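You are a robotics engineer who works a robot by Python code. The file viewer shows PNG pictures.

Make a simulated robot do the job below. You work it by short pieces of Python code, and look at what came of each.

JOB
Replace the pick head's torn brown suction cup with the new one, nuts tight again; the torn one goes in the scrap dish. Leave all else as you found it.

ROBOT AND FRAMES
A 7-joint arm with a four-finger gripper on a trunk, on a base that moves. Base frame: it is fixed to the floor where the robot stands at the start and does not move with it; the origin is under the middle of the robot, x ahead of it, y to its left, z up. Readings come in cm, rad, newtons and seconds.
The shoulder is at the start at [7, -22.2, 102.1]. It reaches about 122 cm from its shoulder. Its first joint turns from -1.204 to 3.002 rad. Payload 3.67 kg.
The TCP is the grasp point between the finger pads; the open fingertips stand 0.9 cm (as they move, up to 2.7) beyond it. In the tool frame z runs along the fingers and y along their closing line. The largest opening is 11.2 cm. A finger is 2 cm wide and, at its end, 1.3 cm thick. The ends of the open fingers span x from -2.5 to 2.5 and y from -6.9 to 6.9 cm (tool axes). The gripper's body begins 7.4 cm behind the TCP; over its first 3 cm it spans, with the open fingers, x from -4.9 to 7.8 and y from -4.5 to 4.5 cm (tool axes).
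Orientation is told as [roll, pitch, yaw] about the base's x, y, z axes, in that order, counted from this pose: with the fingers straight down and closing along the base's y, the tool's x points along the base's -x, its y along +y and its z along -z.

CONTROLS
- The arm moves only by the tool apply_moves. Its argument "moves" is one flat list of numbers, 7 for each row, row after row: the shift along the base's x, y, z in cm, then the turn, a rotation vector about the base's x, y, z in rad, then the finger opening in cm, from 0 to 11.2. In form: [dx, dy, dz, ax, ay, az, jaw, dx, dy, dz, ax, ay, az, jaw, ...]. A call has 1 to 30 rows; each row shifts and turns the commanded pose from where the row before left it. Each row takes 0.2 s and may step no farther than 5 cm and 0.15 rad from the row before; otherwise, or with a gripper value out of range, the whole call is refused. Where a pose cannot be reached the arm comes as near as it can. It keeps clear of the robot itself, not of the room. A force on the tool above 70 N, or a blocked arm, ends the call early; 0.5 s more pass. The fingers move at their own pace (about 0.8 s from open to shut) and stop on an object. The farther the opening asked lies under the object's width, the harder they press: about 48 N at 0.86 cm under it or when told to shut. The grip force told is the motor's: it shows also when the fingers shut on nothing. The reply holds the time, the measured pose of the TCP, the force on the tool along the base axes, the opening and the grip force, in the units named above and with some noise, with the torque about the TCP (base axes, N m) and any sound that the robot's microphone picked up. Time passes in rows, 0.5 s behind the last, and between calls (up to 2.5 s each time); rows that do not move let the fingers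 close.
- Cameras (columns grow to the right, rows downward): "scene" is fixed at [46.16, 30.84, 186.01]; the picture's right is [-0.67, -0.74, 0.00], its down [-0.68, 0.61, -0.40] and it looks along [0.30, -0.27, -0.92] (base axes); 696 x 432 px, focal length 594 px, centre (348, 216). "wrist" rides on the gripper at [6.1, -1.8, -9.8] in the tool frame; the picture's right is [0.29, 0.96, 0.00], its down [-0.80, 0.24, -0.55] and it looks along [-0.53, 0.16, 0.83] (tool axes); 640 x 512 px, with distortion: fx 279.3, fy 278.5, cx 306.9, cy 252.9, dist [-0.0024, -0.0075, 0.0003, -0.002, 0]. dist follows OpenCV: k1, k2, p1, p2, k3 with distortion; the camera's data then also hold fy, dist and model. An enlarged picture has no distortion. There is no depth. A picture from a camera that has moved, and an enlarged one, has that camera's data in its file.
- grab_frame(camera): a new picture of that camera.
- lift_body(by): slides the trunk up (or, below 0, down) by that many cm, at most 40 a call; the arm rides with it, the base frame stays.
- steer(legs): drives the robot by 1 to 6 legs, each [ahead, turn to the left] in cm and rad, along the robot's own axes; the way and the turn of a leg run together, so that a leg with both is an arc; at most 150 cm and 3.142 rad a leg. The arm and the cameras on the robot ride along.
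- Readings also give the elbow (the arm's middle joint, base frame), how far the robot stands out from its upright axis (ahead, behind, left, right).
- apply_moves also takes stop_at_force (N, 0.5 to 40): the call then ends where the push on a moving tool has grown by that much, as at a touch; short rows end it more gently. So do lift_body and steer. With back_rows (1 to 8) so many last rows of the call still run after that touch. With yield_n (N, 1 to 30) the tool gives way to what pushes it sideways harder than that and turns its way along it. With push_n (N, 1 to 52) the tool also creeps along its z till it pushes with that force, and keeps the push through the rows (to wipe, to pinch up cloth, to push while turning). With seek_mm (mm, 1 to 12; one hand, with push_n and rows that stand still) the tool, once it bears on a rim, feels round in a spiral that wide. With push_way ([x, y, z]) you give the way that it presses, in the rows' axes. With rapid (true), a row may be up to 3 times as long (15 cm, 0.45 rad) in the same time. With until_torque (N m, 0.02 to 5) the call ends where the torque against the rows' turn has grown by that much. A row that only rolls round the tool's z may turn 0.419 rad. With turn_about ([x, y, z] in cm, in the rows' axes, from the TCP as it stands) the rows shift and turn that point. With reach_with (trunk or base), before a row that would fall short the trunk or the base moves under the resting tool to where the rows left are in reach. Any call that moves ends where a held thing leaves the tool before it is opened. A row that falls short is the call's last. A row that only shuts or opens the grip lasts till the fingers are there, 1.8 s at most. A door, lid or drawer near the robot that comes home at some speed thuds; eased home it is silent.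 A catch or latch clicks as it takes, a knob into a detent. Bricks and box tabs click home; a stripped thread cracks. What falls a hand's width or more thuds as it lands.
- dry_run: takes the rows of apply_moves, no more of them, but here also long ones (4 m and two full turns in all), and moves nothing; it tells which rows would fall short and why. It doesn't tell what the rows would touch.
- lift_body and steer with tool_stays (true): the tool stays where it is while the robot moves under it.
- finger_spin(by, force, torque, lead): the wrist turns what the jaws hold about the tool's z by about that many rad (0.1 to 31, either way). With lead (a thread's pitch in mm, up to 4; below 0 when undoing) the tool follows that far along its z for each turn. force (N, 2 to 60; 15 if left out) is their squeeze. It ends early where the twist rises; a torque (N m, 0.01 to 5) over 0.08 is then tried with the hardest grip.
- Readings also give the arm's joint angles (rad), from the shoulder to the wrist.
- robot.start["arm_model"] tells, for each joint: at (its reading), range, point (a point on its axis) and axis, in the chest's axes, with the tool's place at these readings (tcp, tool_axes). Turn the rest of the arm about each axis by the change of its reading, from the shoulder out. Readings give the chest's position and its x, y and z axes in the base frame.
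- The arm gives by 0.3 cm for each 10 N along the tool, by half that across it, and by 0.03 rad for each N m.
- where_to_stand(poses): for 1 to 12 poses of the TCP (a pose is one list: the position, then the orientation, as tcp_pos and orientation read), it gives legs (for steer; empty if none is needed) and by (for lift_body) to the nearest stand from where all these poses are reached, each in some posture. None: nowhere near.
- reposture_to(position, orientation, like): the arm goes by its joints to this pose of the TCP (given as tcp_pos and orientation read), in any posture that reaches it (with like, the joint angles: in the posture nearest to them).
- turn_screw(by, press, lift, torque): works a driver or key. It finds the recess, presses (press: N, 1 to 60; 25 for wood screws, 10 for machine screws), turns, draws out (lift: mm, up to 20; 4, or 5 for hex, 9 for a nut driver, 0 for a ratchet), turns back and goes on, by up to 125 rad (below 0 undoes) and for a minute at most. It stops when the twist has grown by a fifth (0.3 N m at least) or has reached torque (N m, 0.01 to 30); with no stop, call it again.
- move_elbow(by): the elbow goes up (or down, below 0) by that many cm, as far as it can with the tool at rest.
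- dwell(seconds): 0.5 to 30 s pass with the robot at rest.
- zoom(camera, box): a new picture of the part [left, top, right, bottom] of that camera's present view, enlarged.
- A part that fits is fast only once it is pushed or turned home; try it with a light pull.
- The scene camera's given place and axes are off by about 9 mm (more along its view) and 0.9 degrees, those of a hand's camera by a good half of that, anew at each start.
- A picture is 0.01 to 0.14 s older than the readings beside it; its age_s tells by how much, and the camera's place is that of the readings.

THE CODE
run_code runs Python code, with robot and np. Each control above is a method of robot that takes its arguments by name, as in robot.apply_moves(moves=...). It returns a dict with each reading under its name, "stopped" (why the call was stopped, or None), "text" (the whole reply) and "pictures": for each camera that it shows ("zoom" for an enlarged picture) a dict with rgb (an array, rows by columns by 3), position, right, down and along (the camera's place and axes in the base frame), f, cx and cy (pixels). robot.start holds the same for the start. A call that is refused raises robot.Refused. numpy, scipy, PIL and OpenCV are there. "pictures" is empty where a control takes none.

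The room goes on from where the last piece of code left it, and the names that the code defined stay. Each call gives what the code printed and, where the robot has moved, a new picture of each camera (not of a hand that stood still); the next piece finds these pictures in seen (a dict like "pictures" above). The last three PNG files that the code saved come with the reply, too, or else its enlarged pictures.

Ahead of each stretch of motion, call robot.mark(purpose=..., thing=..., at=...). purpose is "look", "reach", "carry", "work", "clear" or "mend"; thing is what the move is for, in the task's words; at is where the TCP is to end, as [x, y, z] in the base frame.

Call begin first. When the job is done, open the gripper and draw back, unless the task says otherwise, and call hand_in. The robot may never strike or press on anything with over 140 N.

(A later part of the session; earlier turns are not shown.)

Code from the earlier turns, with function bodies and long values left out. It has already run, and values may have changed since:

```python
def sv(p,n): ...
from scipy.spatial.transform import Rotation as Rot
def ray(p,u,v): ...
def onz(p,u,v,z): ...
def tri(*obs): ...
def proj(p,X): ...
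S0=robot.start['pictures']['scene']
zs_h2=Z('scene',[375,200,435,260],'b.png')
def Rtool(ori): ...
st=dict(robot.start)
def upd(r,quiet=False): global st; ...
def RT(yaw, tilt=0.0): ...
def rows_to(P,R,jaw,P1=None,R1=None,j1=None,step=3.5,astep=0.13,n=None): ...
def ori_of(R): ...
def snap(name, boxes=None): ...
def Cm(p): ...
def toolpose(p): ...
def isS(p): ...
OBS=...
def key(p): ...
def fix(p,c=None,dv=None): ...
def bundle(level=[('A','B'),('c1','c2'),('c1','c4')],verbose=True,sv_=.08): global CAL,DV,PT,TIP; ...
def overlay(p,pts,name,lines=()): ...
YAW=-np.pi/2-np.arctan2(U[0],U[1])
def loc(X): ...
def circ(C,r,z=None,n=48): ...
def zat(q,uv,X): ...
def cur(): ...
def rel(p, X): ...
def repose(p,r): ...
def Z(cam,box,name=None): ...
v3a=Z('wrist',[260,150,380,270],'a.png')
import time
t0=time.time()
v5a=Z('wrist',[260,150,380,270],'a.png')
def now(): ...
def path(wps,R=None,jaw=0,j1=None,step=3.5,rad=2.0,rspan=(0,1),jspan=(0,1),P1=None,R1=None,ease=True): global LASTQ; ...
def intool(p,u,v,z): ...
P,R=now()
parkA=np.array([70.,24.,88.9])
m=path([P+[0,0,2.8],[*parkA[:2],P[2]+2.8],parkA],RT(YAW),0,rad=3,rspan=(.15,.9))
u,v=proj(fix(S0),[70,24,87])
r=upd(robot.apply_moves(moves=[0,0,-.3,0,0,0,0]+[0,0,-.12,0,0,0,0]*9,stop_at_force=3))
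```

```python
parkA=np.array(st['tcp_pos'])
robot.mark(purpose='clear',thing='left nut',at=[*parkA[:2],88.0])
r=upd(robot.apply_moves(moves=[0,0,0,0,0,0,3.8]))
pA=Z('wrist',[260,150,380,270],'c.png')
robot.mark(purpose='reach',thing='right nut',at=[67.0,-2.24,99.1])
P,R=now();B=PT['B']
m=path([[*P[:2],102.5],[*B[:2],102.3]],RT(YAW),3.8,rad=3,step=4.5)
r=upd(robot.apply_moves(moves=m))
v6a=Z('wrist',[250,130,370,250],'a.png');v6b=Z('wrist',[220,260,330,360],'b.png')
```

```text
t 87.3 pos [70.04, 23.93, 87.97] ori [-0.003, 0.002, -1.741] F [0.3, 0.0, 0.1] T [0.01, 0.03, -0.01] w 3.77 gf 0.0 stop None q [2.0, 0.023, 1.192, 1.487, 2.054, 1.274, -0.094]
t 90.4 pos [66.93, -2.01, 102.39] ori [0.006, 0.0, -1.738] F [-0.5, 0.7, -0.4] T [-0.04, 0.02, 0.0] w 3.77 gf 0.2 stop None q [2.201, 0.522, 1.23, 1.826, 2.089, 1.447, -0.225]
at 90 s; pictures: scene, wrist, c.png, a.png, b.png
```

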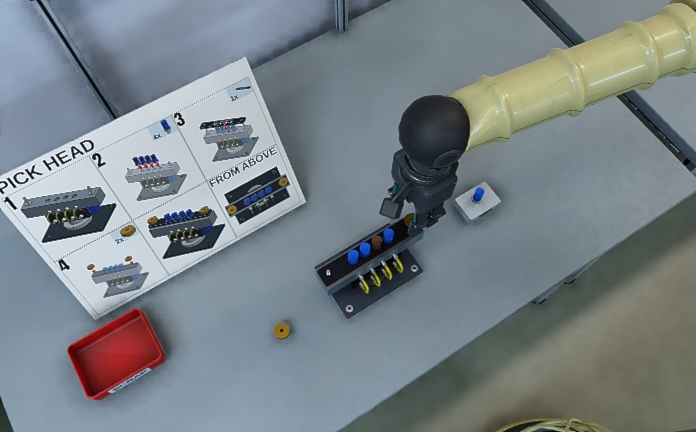

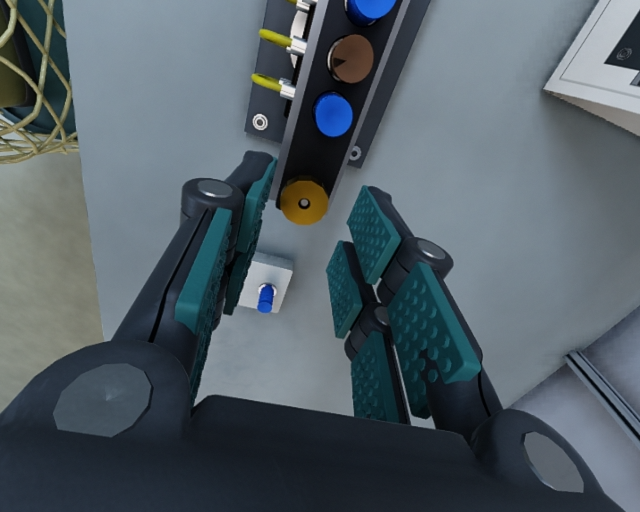

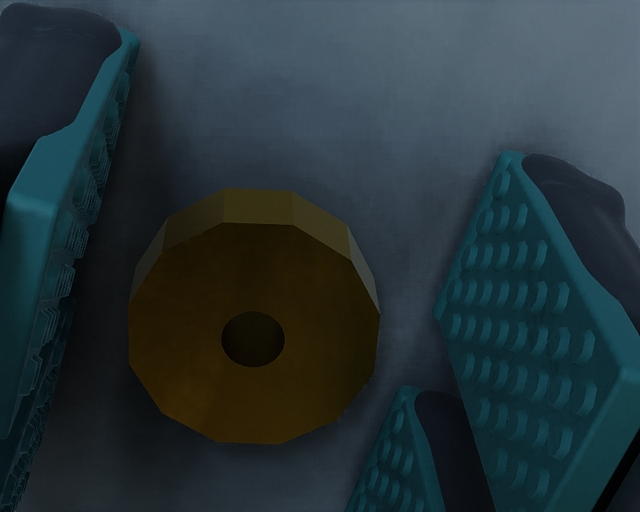

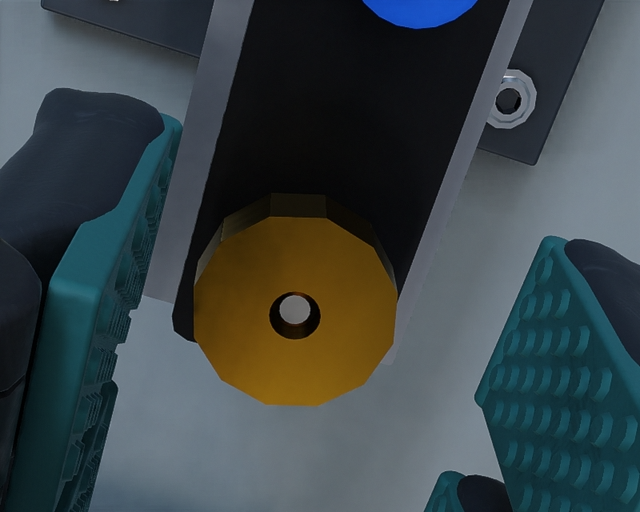

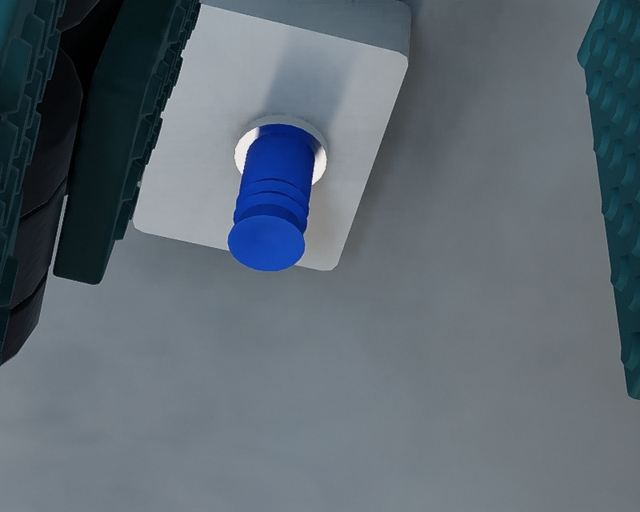

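```python
print(onz(fix(v6a),295,315,97.44),PT['B'])
v6c=Z('wrist',[280,25,410,145],'a.png')
s1=Z('scene',[305,245,365,295],'b.png');s2=Z('scene',[255,310,310,350],'c.png')
```

```text
[66.933 -2.128 97.44 ] [67.007 -2.242 97.442]
at 90 s; pictures: a.png, b.png, c.png
```

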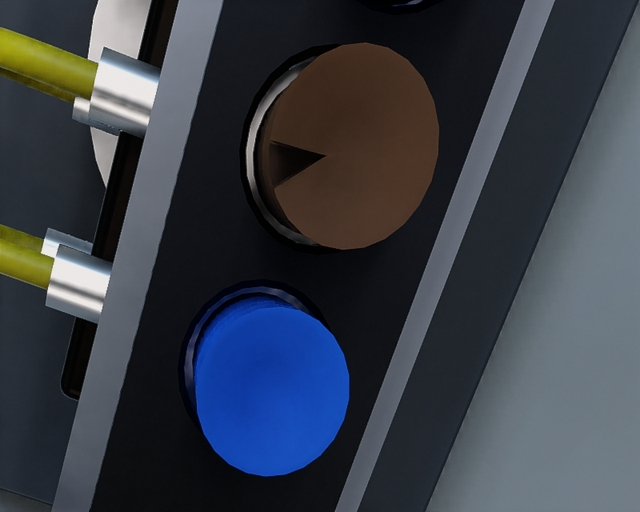

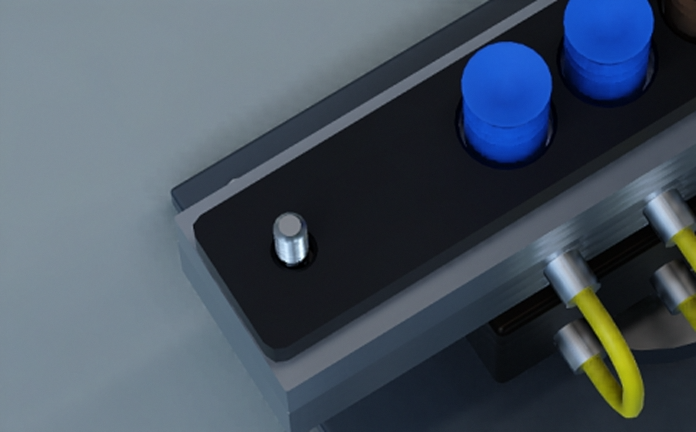

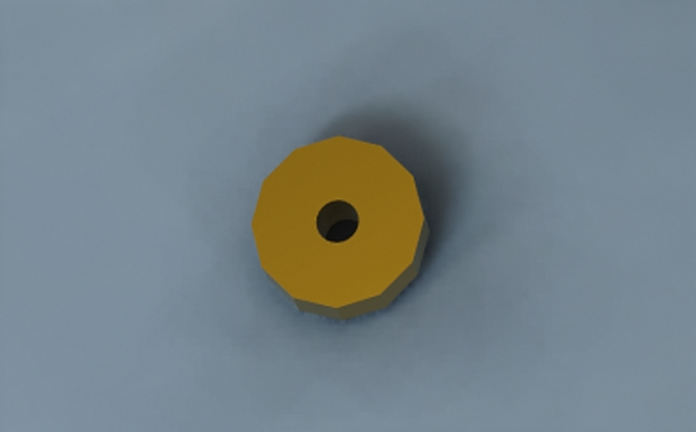

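```python
P,R=now();w=Rot.from_matrix(RT(YAW)@R.T).as_rotvec()*.6
r=upd(robot.apply_moves(moves=[0,-0.08/3,-3.28/3,*map(float,w/3),3.4]*3,stop_at_force=10))
v7a=Z('wrist',[260,150,380,270],'a.png')
```

```text
t 92.2 pos [67.01, -2.28, 99.01] ori [0.006, 0.0, -1.741] F [0.2, -0.9, -0.4] T [0.0, -0.01, 0.01] w 3.38 gf 0.1 stop None q [2.173, 0.524, 1.206, 1.854, 2.054, 1.407, -0.209]
at 92 s; pictures: scene, wrist, a.png
```

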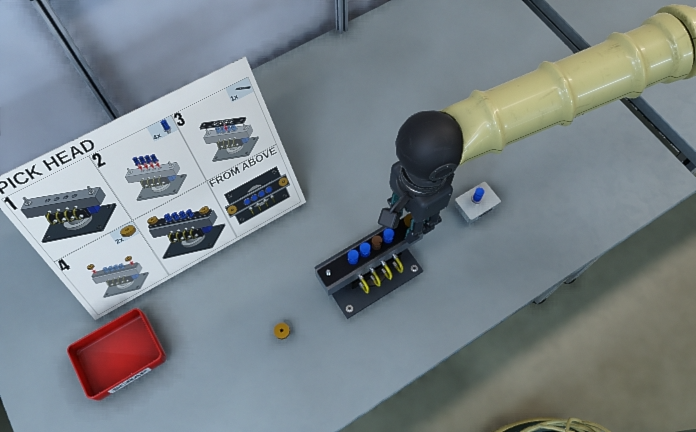

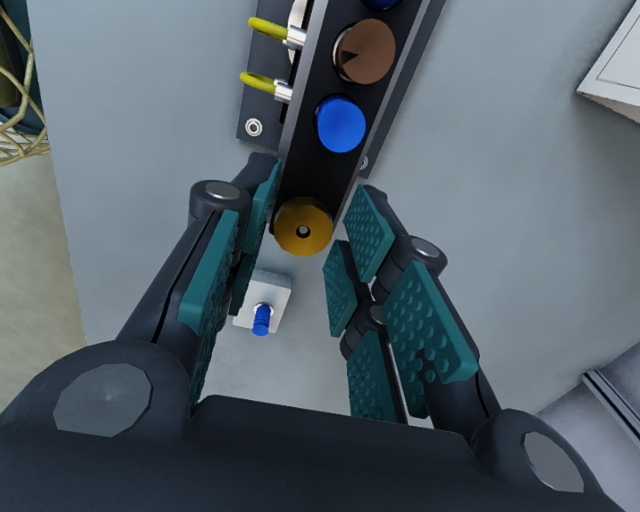

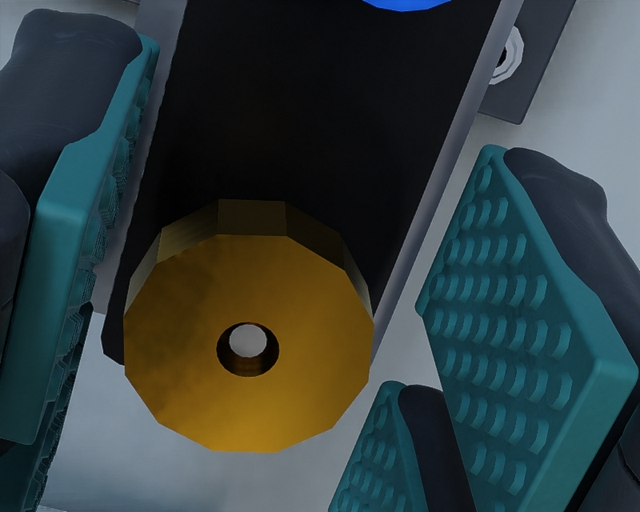

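```python
print(intool(v7a,248,349,1.57),onz(fix(v7a),248,349,97.44))
v7b=Z('wrist',[215,260,325,360],'b.png')
robot.mark(purpose='work',thing='right nut',at=[66.97,-2.22,100.1])
r=upd(robot.finger_spin(by=-28,force=15,torque=1.5,lead=-1.0));print(r['text'].split('chest axes')[1])
v8a=Z('wrist',[260,150,380,270],'a.png')
```

```text
[ 0.016 -0.063  1.57 ] [66.96  -2.255 97.44 ]
t 159.0 pos [67.03, -2.35, 99.98] ori [-0.001, -0.002, 0.716] F [-0.3, 1.0, -0.5] T [0.01, 0.03, 0.0] w 2.45 gf 47.3 stop it has come off its thread and is still held q [2.021, 0.564, 1.412, 1.847, 1.958, 1.552, -2.608]
: [[1.0, 0.0, -0.0002], [0.0, 1.0, 0.0003], [0.0002, -0.0003, 1.0]]
fingers rolled: -27.576
strokes: 10
stopped: it has come off its thread and is still held
at 159 s; pictures: scene, wrist, b.png, a.png
```

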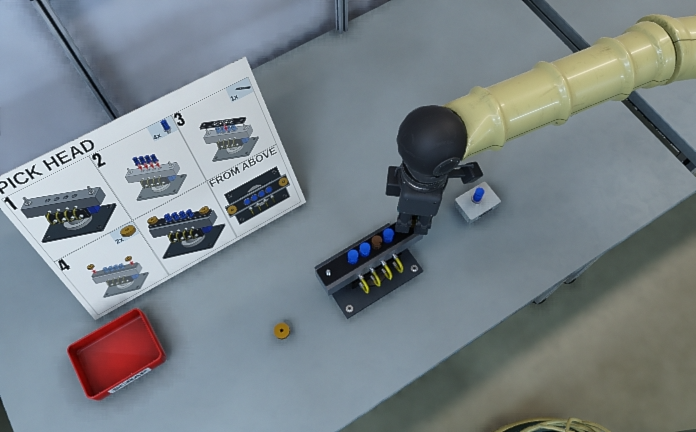

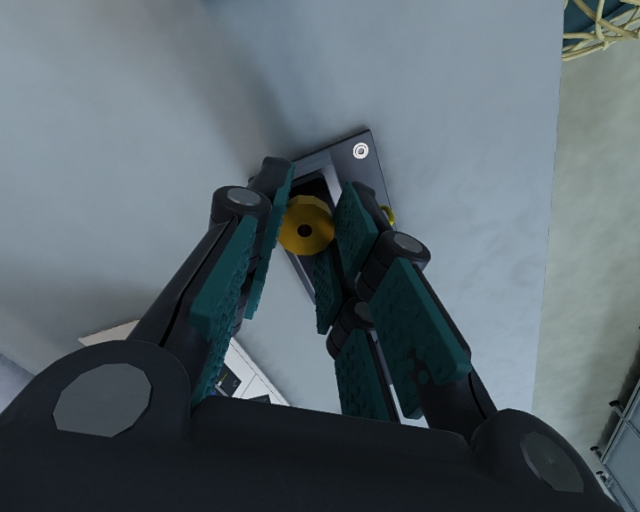

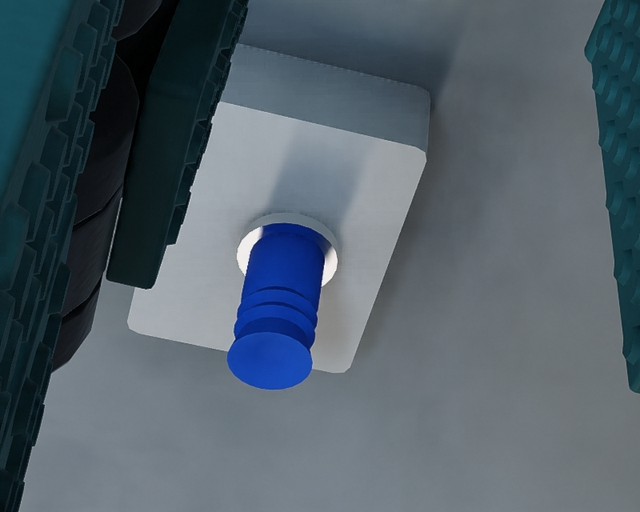

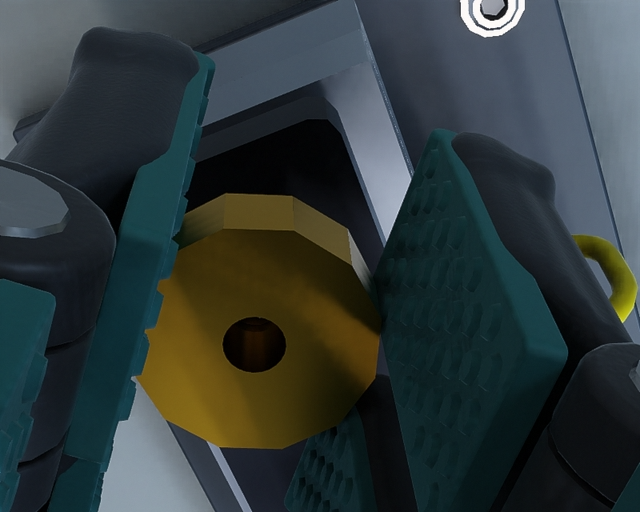

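```python
offB=dict(st);print(intool(v8a,254.5,344.5,1.7))
P,R=now();parkB=np.array([56.,-8.5,88.6])
robot.mark(purpose='carry',thing='right nut',at=[56,-8.5,87.9])
m=path([P+[0,0,2.8],[*parkB[:2],P[2]+2.8],parkB],RT(YAW),0,rad=3,rspan=(.06,.9))
print(len(m)//7,np.array(m).reshape(-1,7).sum(0),robot.dry_run(moves=m)['text'])
r=upd(robot.apply_moves(moves=m))
r=upd(robot.apply_moves(moves=[0,0,-.3,0,0,0,0]+[0,0,-.12,0,0,0,0]*8,stop_at_force=3))
```

```text
[0.017 0.006 1.7  ]
23 [-11.03   -6.15  -11.38    0.002   0.002  -2.457   0.   ] every row is in reach
t 164.1 pos [56.04, -8.45, 88.68] ori [0.002, -0.002, -1.745] F [0.0, -0.2, -0.4] T [0.03, 0.0, 0.0] w 2.45 gf 48.2 stop None q [2.251, 0.649, 1.0, 2.208, 1.95, 1.185, -0.068]
t 166.0 pos [55.95, -8.46, 87.94] ori [0.002, -0.002, -1.745] F [-0.4, -0.1, 0.2] T [-0.03, 0.0, 0.01] w 2.45 gf 47.9 stop stopped in row 7: the force on the tool changed by as much as was asked; the commanded pose now lies on the row's line, as far along as the tool got q [2.243, 0.649, 0.993, 2.213, 1.936, 1.175, -0.063]
at 166 s; pictures: scene, wrist
```

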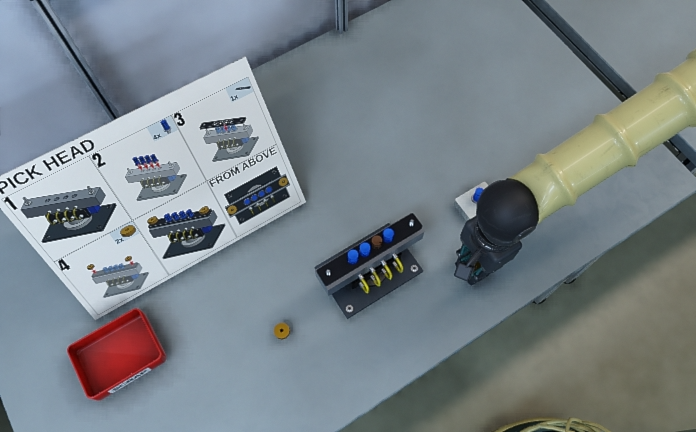

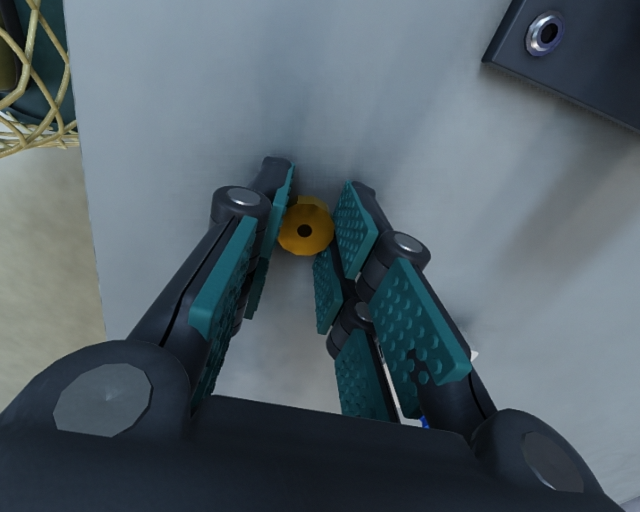

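```python
parkB=np.array(st['tcp_pos'])
robot.mark(purpose='clear',thing='right nut',at=[float(x) for x in parkB])
r=upd(robot.apply_moves(moves=[0,0,0,0,0,0,3.8]))
pB=Z('wrist',[260,150,380,270])
q=fix(v3a);X=onz(q,390,199,96.04);print('plate bottom',zat(q,(383,170),X),X)
A=np.array([69.67,13.48]);B=np.array([66.96,-2.24]);C0=np.r_[(A+B)/2,0]
U=np.r_[A-B,0];U/=np.linalg.norm(U);V=np.array([U[1],-U[0],0]);YAW=-np.pi/2-np.arctan2(U[0],U[1]);print(YAW,C0)
robot.mark(purpose='reach',thing='keeper plate',at=[68.32,5.62,98.0])
P,R=now()
m=path([[*P[:2],102.5],[*C0[:2],102.0]],RT(YAW),4.4,j1=3.8,rad=4,step=4.5)
r=upd(robot.apply_moves(moves=m))
v9a=Z('wrist',[240,100,390,290],'a.png');v9b=Z('wrist',[220,260,320,350],'b.png');v9c=Z('wrist',[310,0,420,90],'c.png')
```

```text
t 166.5 pos [56.03, -8.41, 87.96] ori [0.002, -0.002, -1.745] F [-0.1, 0.6, 0.2] T [-0.03, -0.01, 0.03] w 3.8 gf 0.0 stop None q [2.243, 0.648, 0.993, 2.211, 1.936, 1.175, -0.061]
plate bottom 95.16181299966911 [70.932 14.624 96.04 ]
-1.7415102358395758 [68.315  5.62   0.   ]
t 169.2 pos [68.12, 5.5, 101.98] ori [-0.004, -0.001, -1.739] F [0.1, 0.4, 0.6] T [0.05, -0.01, -0.04] w 4.38 gf 0.1 stop None q [2.248, 0.347, 1.148, 1.721, 2.189, 1.36, -0.236]
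at 169 s; pictures: scene, wrist, a.png, b.png, c.png
```

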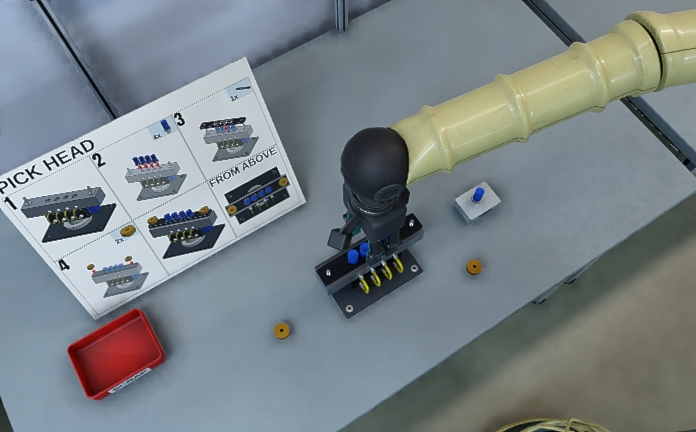

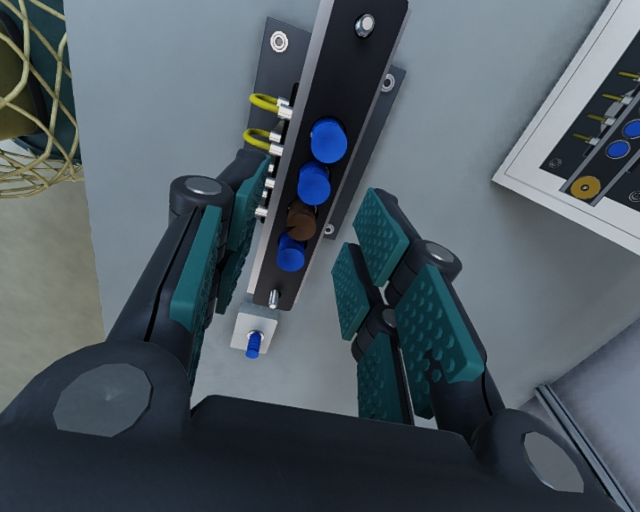

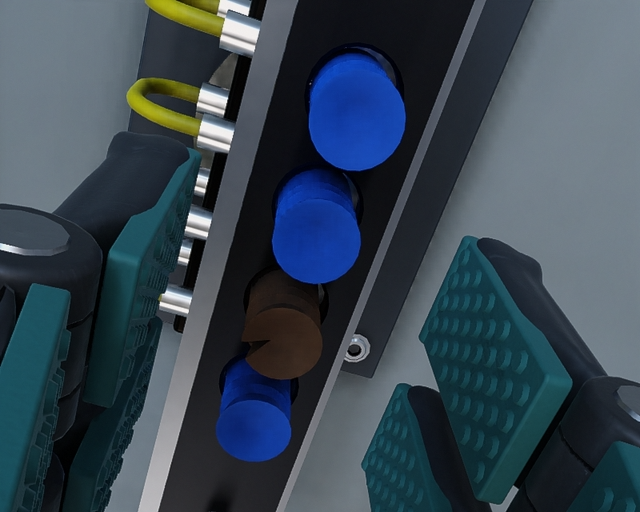

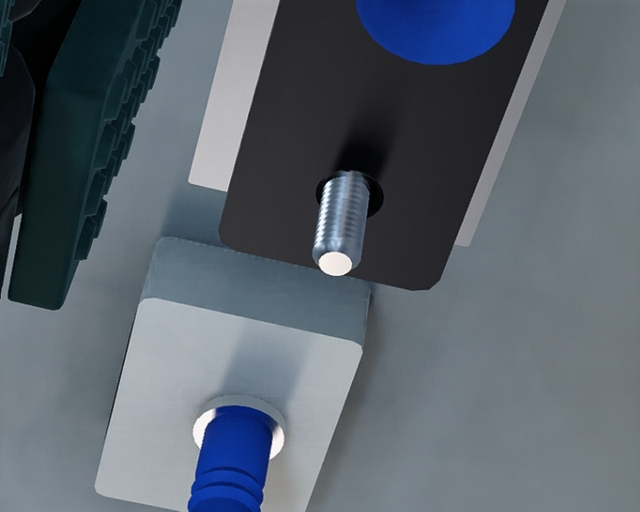

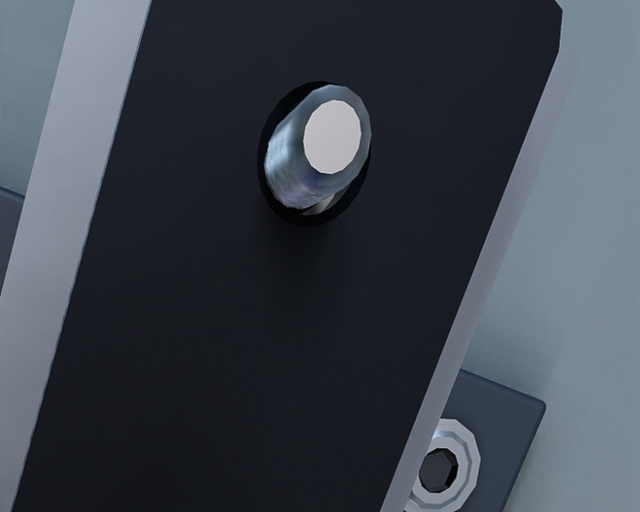

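```python
OBS['sA'].append((v9c,332.5,137));OBS['sB']=[(v9b,335,264),(v6a,294.5,309),(v7a,248,341),(zs_h2,399.5,149.5)]
OBS['B']+=[(v6a,295,315),(v7a,248,349)]
for n,uv in [('c1',(357.5,122)),('c2',(316.5,243)),('c3',(282,343.5)),('c4',(253.5,430))]: OBS[n].append((v9a,*uv))
OBS['c4'].append((v6c,272.5,391));OBS['c3'].append((v6c,355,146))
OBS['newtop']+=[(v6b,266.5,243),(v7b,270,361)]
bundle(level=[('A','B'),('c1','c2'),('c1','c4'),('sA','sB')],sv_=.03)
print(rel(v9a,PT['sA']),rel(v9a,PT['sB']))
overlay(v9c,[],'a.png',[circ(PT['sA'],.42,96.04)]);overlay(v9b,[],'b.png',[circ(PT['sB'],.42,96.04),circ(PT['newtop'],1.1,87.15)])
```

```text
A [69.654 13.451 97.402] [0.02 0.   0.   0.   0.  ]
B [66.965 -2.267 97.402] [0.01 0.01 0.01 0.   0.01]
sA [69.643 13.456 97.216] [0.01 0.01 0.   0.01 0.02]
c1 [68.873  8.896 97.883] [0.02 0.   0.   0.   0.01]
c2 [68.495  6.681 97.88 ] [0.01 0.01 0.   0.01 0.01]
c3 [68.114  4.496 97.898] [0.02 0.01 0.01 0.01 0.   0.  ]
c4 [67.735  2.288 97.891] [0.01 0.01 0.02 0.01 0.03 0.01]
barFL [67.938 15.14  94.917] [0.05 0.   0.01 0.01]
barFLb [67.93  15.157 91.745] [0.01 0.   0.01 0.03 0.01]
barBL [71.79  14.537 95.012] [0.05 0.05 0.03 0.02 0.01]
boltFL [65.225 12.971 85.866] [0.01 0.01]
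baseFL [64.275 14.369 85.163] [0.03 0.03]
newtop [ 64.682 -18.034  89.816] [0.04 0.   0.03 0.04]
nb1 [ 62.565 -14.268  84.835] [0.03 0.01]
nb2 [ 62.534 -14.188  86.818] [0.03 0.01]
l1 [80.641 51.019 87.806] [0.05 0.02]
l2 [79.48  44.147 87.775] [0.02 0.01]
l3 [80.596 51.029 85.857] [0. 0.]
l4 [79.408 44.123 85.886] [0.01 0.01]
sB [66.96  -2.269 97.219] [0.01 0.01 0.01 0.01]
[0.   0.02 0.   0.03 0.03 0.04 0.02 0.01 0.   0.02 0.02 0.   0.03 0.01
 0.   0.02 0.01 0.01 0.01 0.02 0.01 0.02 0.03 0.02 0.02 0.01]
{(np.float64(38.58), np.float64(28.2), np.float64(121.27)): array([ 0.019,  0.018,  0.008, -0.   ,  0.001, -0.   ]), (np.float64(59.51), np.float64(23.05), np.float64(115.78)): array([-0.01 , -0.026, -0.021,  0.   , -0.001, -0.   ]), (np.float64(66.14), np.float64(4.31), np.float64(112.16)): array([0.013, 0.107, 0.055, 0.   , 0.   , 0.   ]), (np.float64(66.24), np.float64(4.04), np.float64(108.78)): array([ 0.002, -0.008, -0.015, -0.   ,  0.   , -0.   ]), (np.float64(67.44), np.float64(11.81), np.float64(111.76)): array([ 0.082, -0.082, -0.071,  0.   ,  0.   ,  0.   ]), (np.float64(68.86), np.float64(19.79), np.float64(108.98)): array([-0.015,  0.041,  0.012, -0.   ,  0.   , -0.   ]), (np.float64(69.43), np.float64(19.59), np.float64(112.41)): array([-0.03 ,  0.012,  0.062,  0.   , -0.   ,  0.   ])}
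cost 38.21129942917955 cal [ 0.005 -0.074  0.626  0.002  0.004 -0.009  0.827  0.682  0.257  0.001
 -0.007 -0.002] pad [ 0.003 -0.033 -0.004] {3.55: np.float64(2.580634672775802), 4.56: np.float64(2.5484194963060944), 8.16: np.float64(2.010595534867723), 11.19: np.float64(0.8866567363923342)} cam in tool [ 5.828 -1.683 -9.218]
(array([7.972, 0.138, 4.77 ]), array([69.571, 13.335, 97.202])) (array([-7.981,  0.128,  4.777]), array([66.89 , -2.391, 97.21 ]))
at 169 s; pictures: a.png, b.png
```

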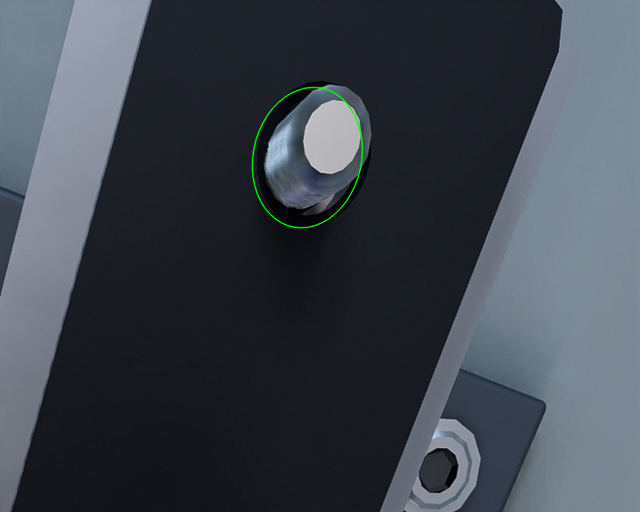

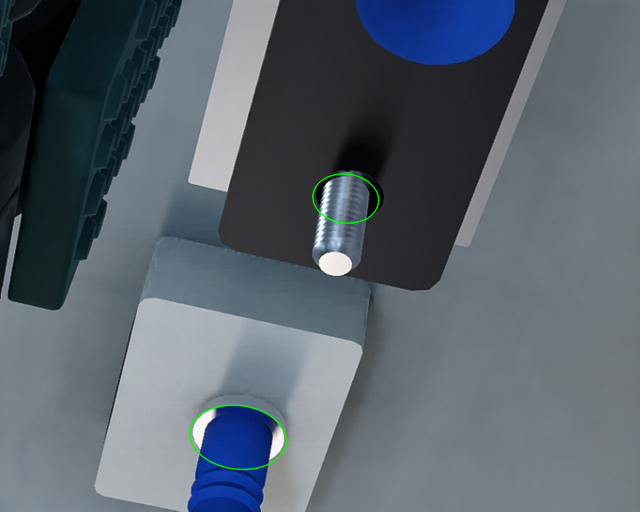

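```python
r=upd(robot.apply_moves(moves=[0.13/3,-0.02/3,-4.08/3,0,0,0,3.9]*3,stop_at_force=8))
v10a=Z('wrist',[240,100,390,290],'a.png')
if not r['stopped']:
    r=upd(robot.apply_moves(moves=[0,0,0,0,0,0,2.2]))
    v11a=Z('wrist',[240,100,390,290],'a.png');v11b=Z('wrist',[215,290,315,380],'b.png');v11c=Z('wrist',[310,0,440,100],'c.png')
```

```text
t 171.2 pos [68.32, 5.53, 97.73] ori [-0.002, 0.001, -1.739] F [-0.5, -0.1, 0.3] T [0.0, 0.03, 0.04] w 3.88 gf 0.1 stop None q [2.213, 0.347, 1.121, 1.752, 2.149, 1.306, -0.215]
t 171.8 pos [68.37, 5.51, 97.88] ori [-0.002, 0.001, -1.739] F [-0.6, -0.3, 0.2] T [-0.01, -0.01, -0.03] w 3.0 gf 37.5 stop None q [2.213, 0.347, 1.122, 1.752, 2.149, 1.306, -0.215]
at 172 s; pictures: scene, wrist, a.png, b.png, c.png
```

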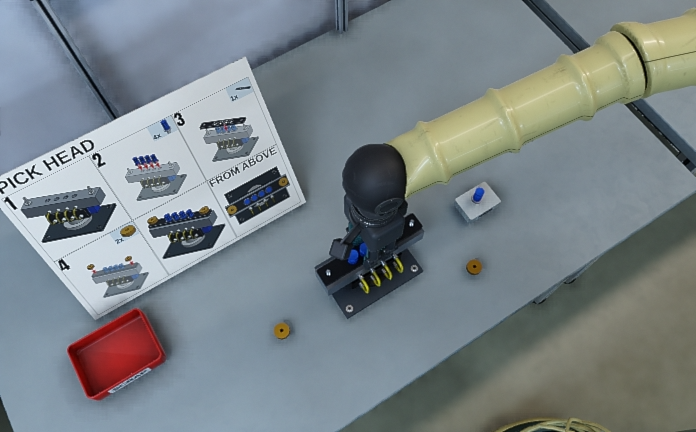

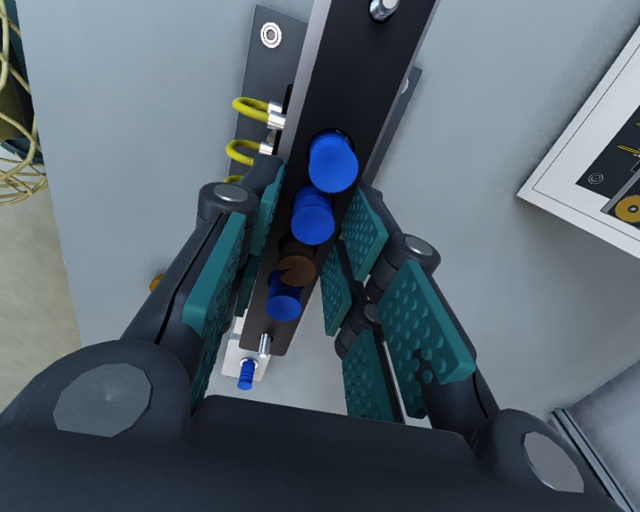

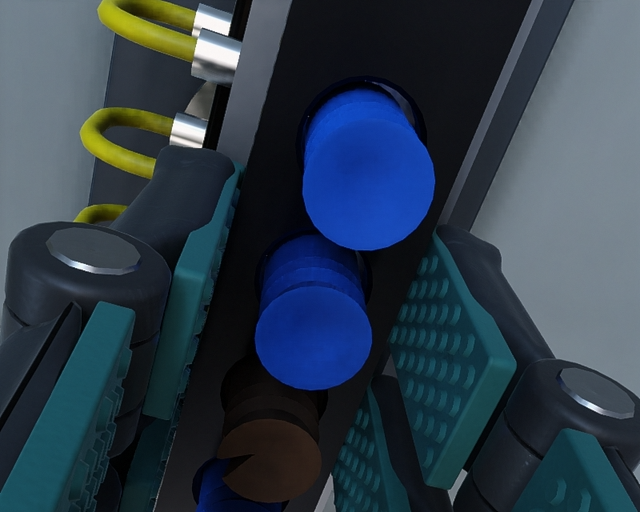

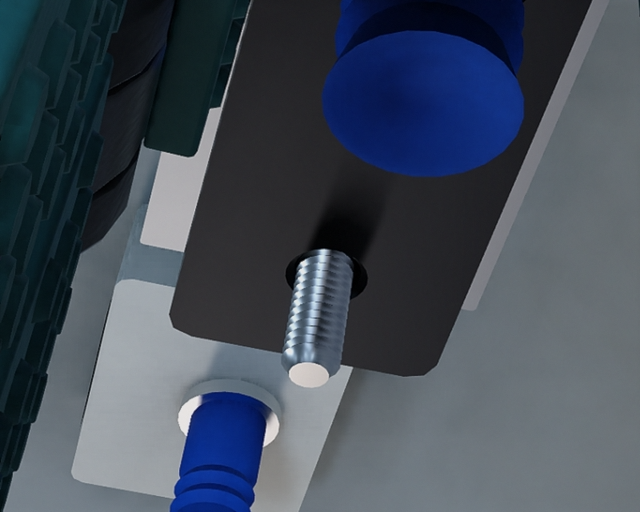

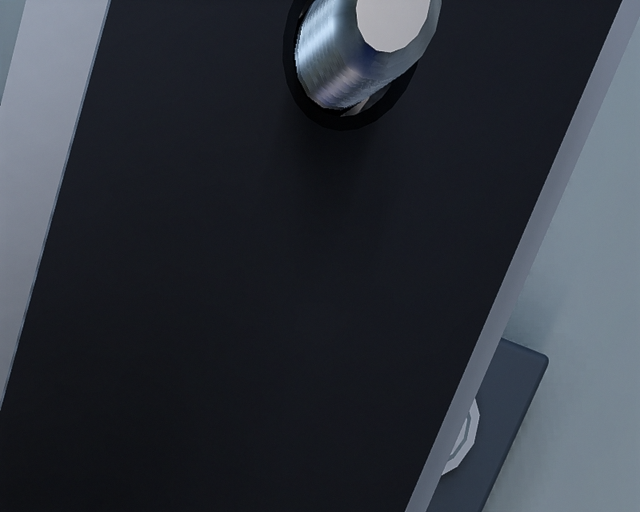

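```python
plate0=dict(st)
robot.mark(purpose='carry',thing='keeper plate',at=[56.5,7.7,87.55])
r=upd(robot.apply_moves(moves=[0,0,.45,0,0,0,2.2]*8,stop_at_force=8))
v12a=Z('wrist',[240,100,390,290],'a.png');v12b=Z('wrist',[215,290,315,380],'b.png');v12c=Z('wrist',[310,0,440,100],'c.png')
```

```text
t 173.8 pos [68.36, 5.44, 101.59] ori [-0.002, 0.001, -1.739] F [-0.3, 0.0, -1.2] T [0.0, 0.02, 0.0] w 3.0 gf 47.8 stop None q [2.241, 0.349, 1.147, 1.721, 2.183, 1.354, -0.236]
at 174 s; pictures: scene, wrist, a.png, b.png, c.png
```

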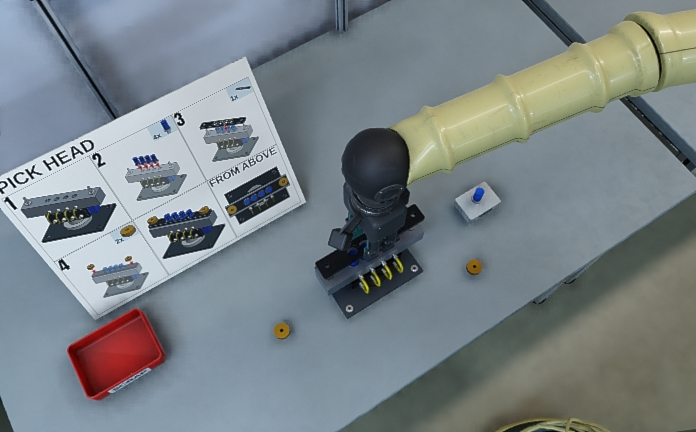

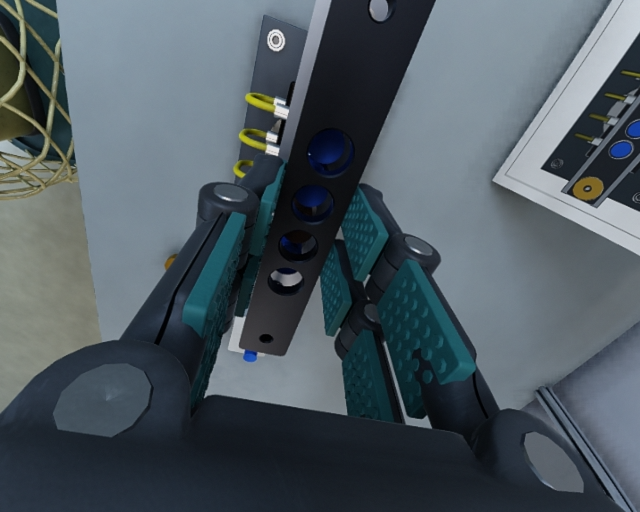

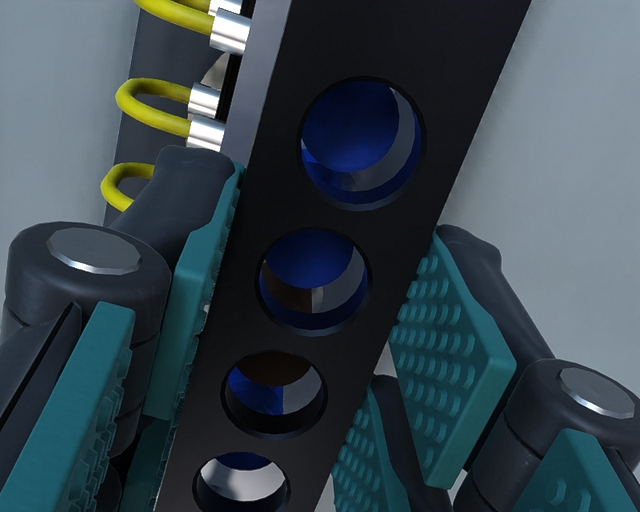

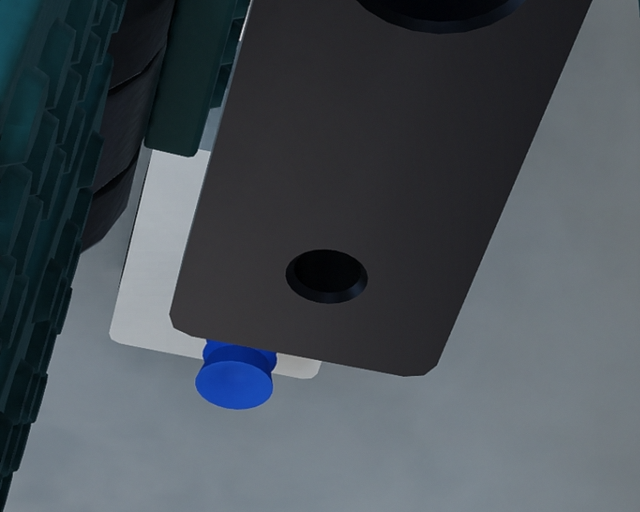

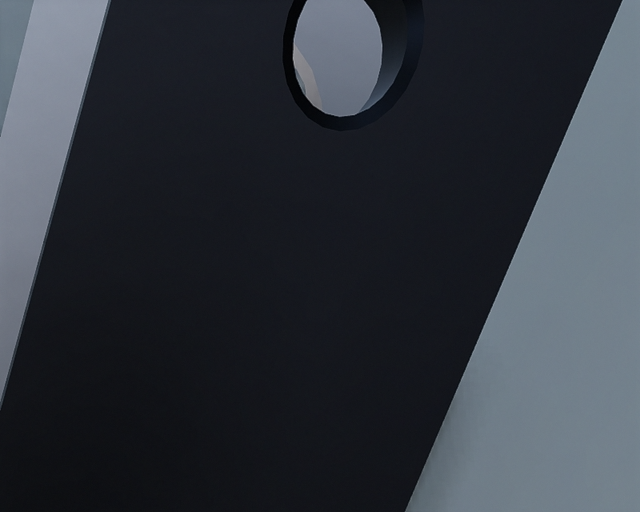

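```python
plate1=dict(st);v12d=Z('wrist',[215,5,345,160],'a.png');v12full=repose(dict(robot.grab_frame(camera='wrist')['pictures']['wrist']),st)
P,R=now();parkP=np.array([56.3,7.7,88.3])
m=path([P+[-1.0,.17,.8],[*parkP[:2],P[2]+.8],parkP],None,2.2,rad=4);print(LASTQ[:7])
r=upd(robot.apply_moves(moves=m))
r=upd(robot.apply_moves(moves=[0,0,-.3,0,0,0,2.2]+[0,0,-.12,0,0,0,2.2]*9,stop_at_force=3))
```

```text
[[ 68.36    5.44  101.59 ]
 [ 65.643   5.935 102.349]
 [ 62.218   6.582 102.39 ]
 [ 58.855   7.217 102.221]
 [ 56.952   7.577 100.958]
 [ 56.378   7.685  99.399]
 [ 56.3     7.7    97.814]]
t 176.7 pos [56.33, 7.68, 88.23] ori [-0.003, 0.003, -1.741] F [0.2, 0.9, -1.2] T [0.0, 0.02, 0.01] w 3.0 gf 48.2 stop None q [2.211, 0.314, 1.075, 2.049, 2.042, 1.094, 0.065]
t 178.3 pos [56.36, 7.81, 87.75] ori [-0.001, 0.003, -1.741] F [0.6, 0.2, 1.3] T [-0.02, -0.02, 0.0] w 3.0 gf 47.4 stop stopped in row 5: the force on the tool changed by as much as was asked; the commanded pose now lies on the row's line, as far along as the tool got q [2.206, 0.311, 1.07, 2.051, 2.035, 1.089, 0.068]
at 178 s; pictures: scene, wrist, a.png
```

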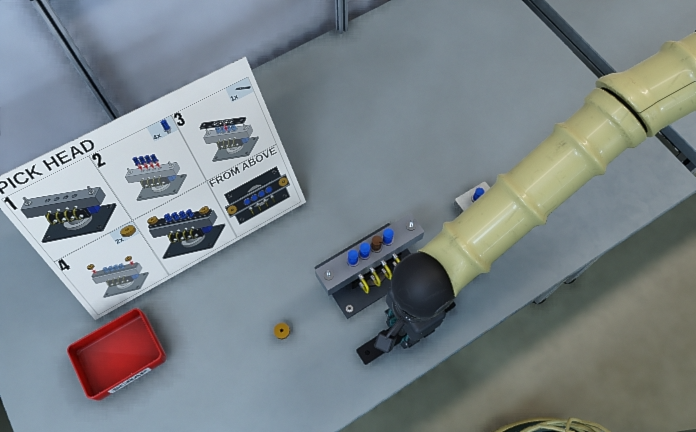

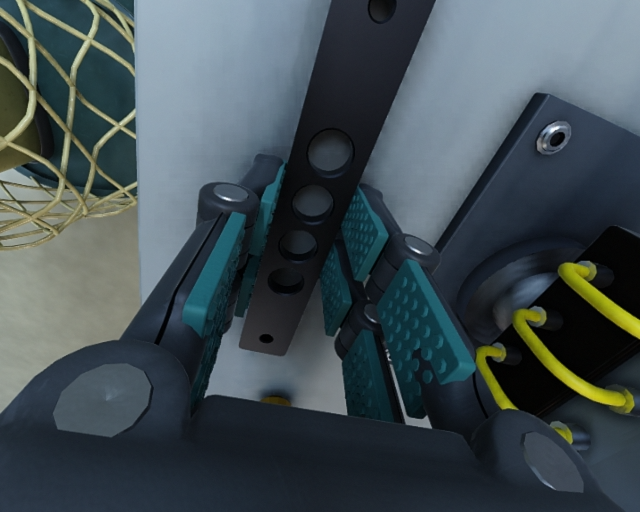

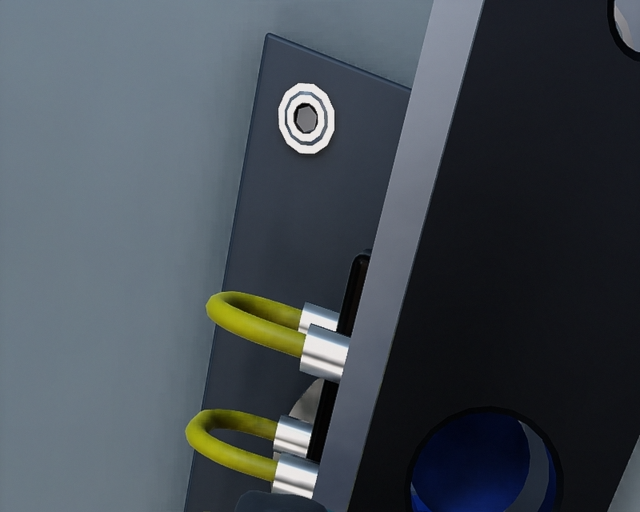

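```python
robot.mark(purpose='clear',thing='keeper plate',at=[float(x) for x in st['tcp_pos']])
r=upd(robot.apply_moves(moves=[0,0,0,0,0,0,3.9]));parkP=dict(st)
pPa=Z('wrist',[240,100,390,290],'c.png');pPb=Z('wrist',[215,290,315,380]);pPc=Z('wrist',[310,0,440,100])
RC=RT(YAW,np.pi/4);K=np.array([-2.5,0,2.65])
g3=PT['c3']+[0,0,-1.5]-RC@K;print(g3)
robot.mark(purpose='reach',thing='torn brown suction cup',at=[float(x) for x in g3])
P,R=now()
m=path([[*P[:2],103.5],g3+[0,0,3.0]],RC,3.2,j1=3.9,rad=4,step=4,rspan=(.3,1),jspan=(.3,1))
print(robot.dry_run(moves=m)['text'])
r=upd(robot.apply_moves(moves=m))
v13a=Z('wrist',[230,130,380,330],'a.png');s3=Z('scene',[340,215,410,275],'b.png')
overlay(v13a,[],'a.png',[circ(PT[c],.815) for c in ('c1','c2','c3','c4')])
```

```text
t 178.8 pos [56.38, 7.78, 87.74] ori [-0.001, 0.003, -1.741] F [0.1, 0.3, 0.2] T [0.0, -0.02, 0.0] w 3.88 gf 0.0 stop None q [2.206, 0.311, 1.07, 2.051, 2.035, 1.089, 0.068]
[ 68.096   4.392 100.039]
every row is in reach
t 181.8 pos [68.07, 4.4, 103.18] ori [0.001, 0.785, -1.741] F [0.4, 0.1, 0.3] T [-0.04, -0.03, 0.01] w 3.27 gf 0.0 stop None q [2.039, 0.73, 1.339, 1.963, 2.14, 0.763, -0.311]
at 182 s; pictures: scene, wrist, c.png, b.png, a.png
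```

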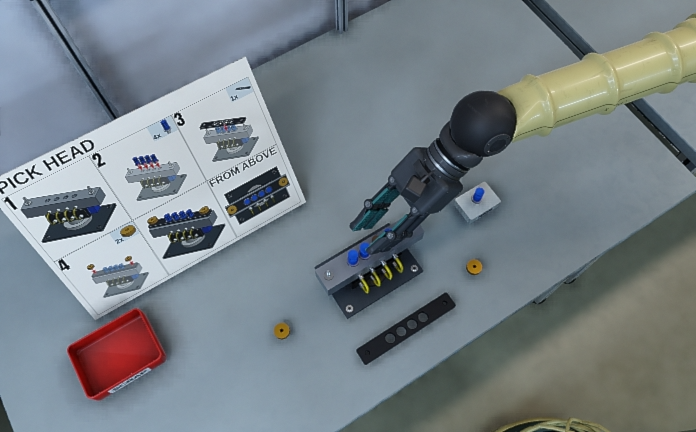

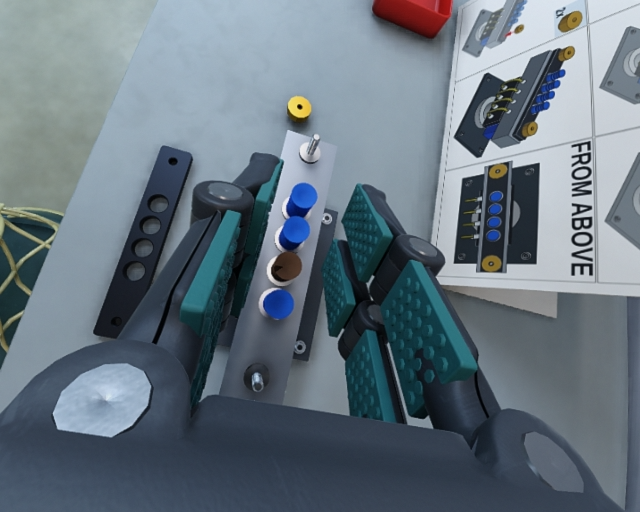

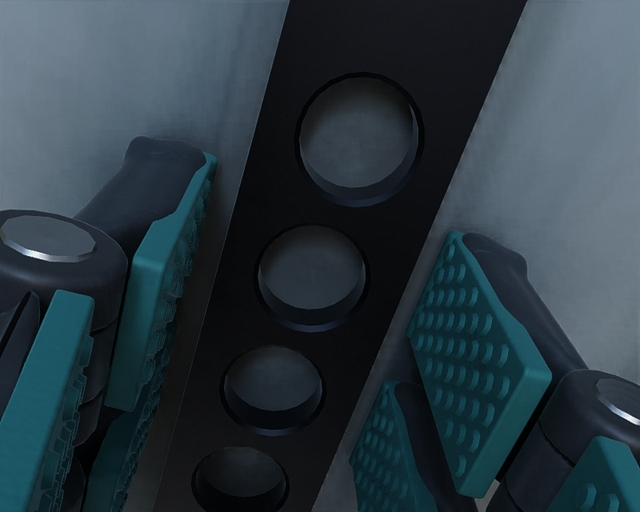

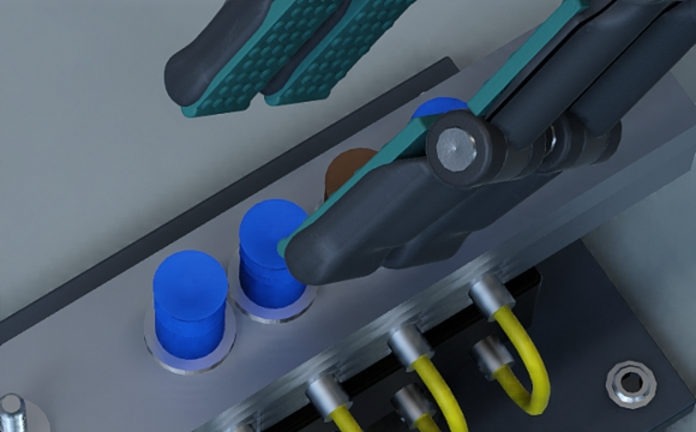

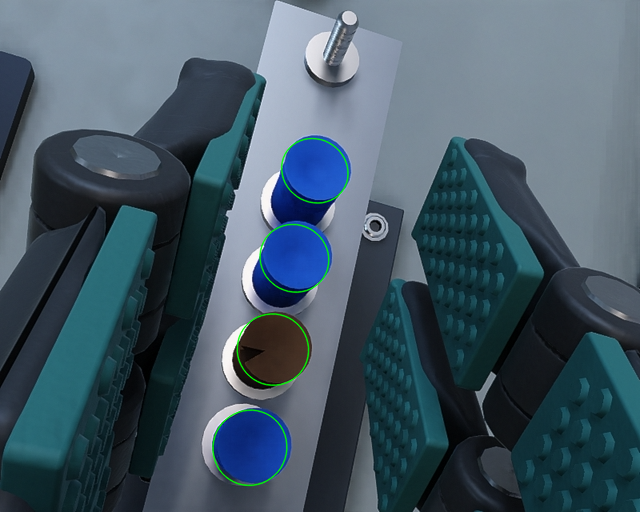

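```python
r=upd(robot.apply_moves(moves=[0.07/3,0.03/3,-3.02/3,0,0,0,2.5]*3,stop_at_force=6))
v14a=Z('wrist',[240,170,350,350],'a.png');s4=Z('scene',[340,215,410,275],'b.png');v14b=Z('wrist',[270,110,360,200],'c.png')
P,R=now()
def padlines(P,R,w): return [[P+R@np.array(x) for x in [(-2.5,s*w/2,-1),(-2.5,s*w/2,2.63),(-.47,s*w/2,2.63),(-.47,s*w/2,-1)]] for s in (-1,1)]
overlay(v14a,[],'a.png',[circ(PT[c],.815) for c in ('c1','c2','c3','c4')]+padlines(P,R,st['grip_width']))
```

```text
t 183.3 pos [68.14, 4.33, 100.04] ori [0.002, 0.787, -1.743] F [0.5, -0.2, 0.1] T [-0.01, -0.01, -0.01] w 2.46 gf 0.1 stop None q [2.012, 0.731, 1.311, 1.983, 2.101, 0.721, -0.307]
at 183 s; pictures: scene, wrist, b.png, c.png, a.png
```

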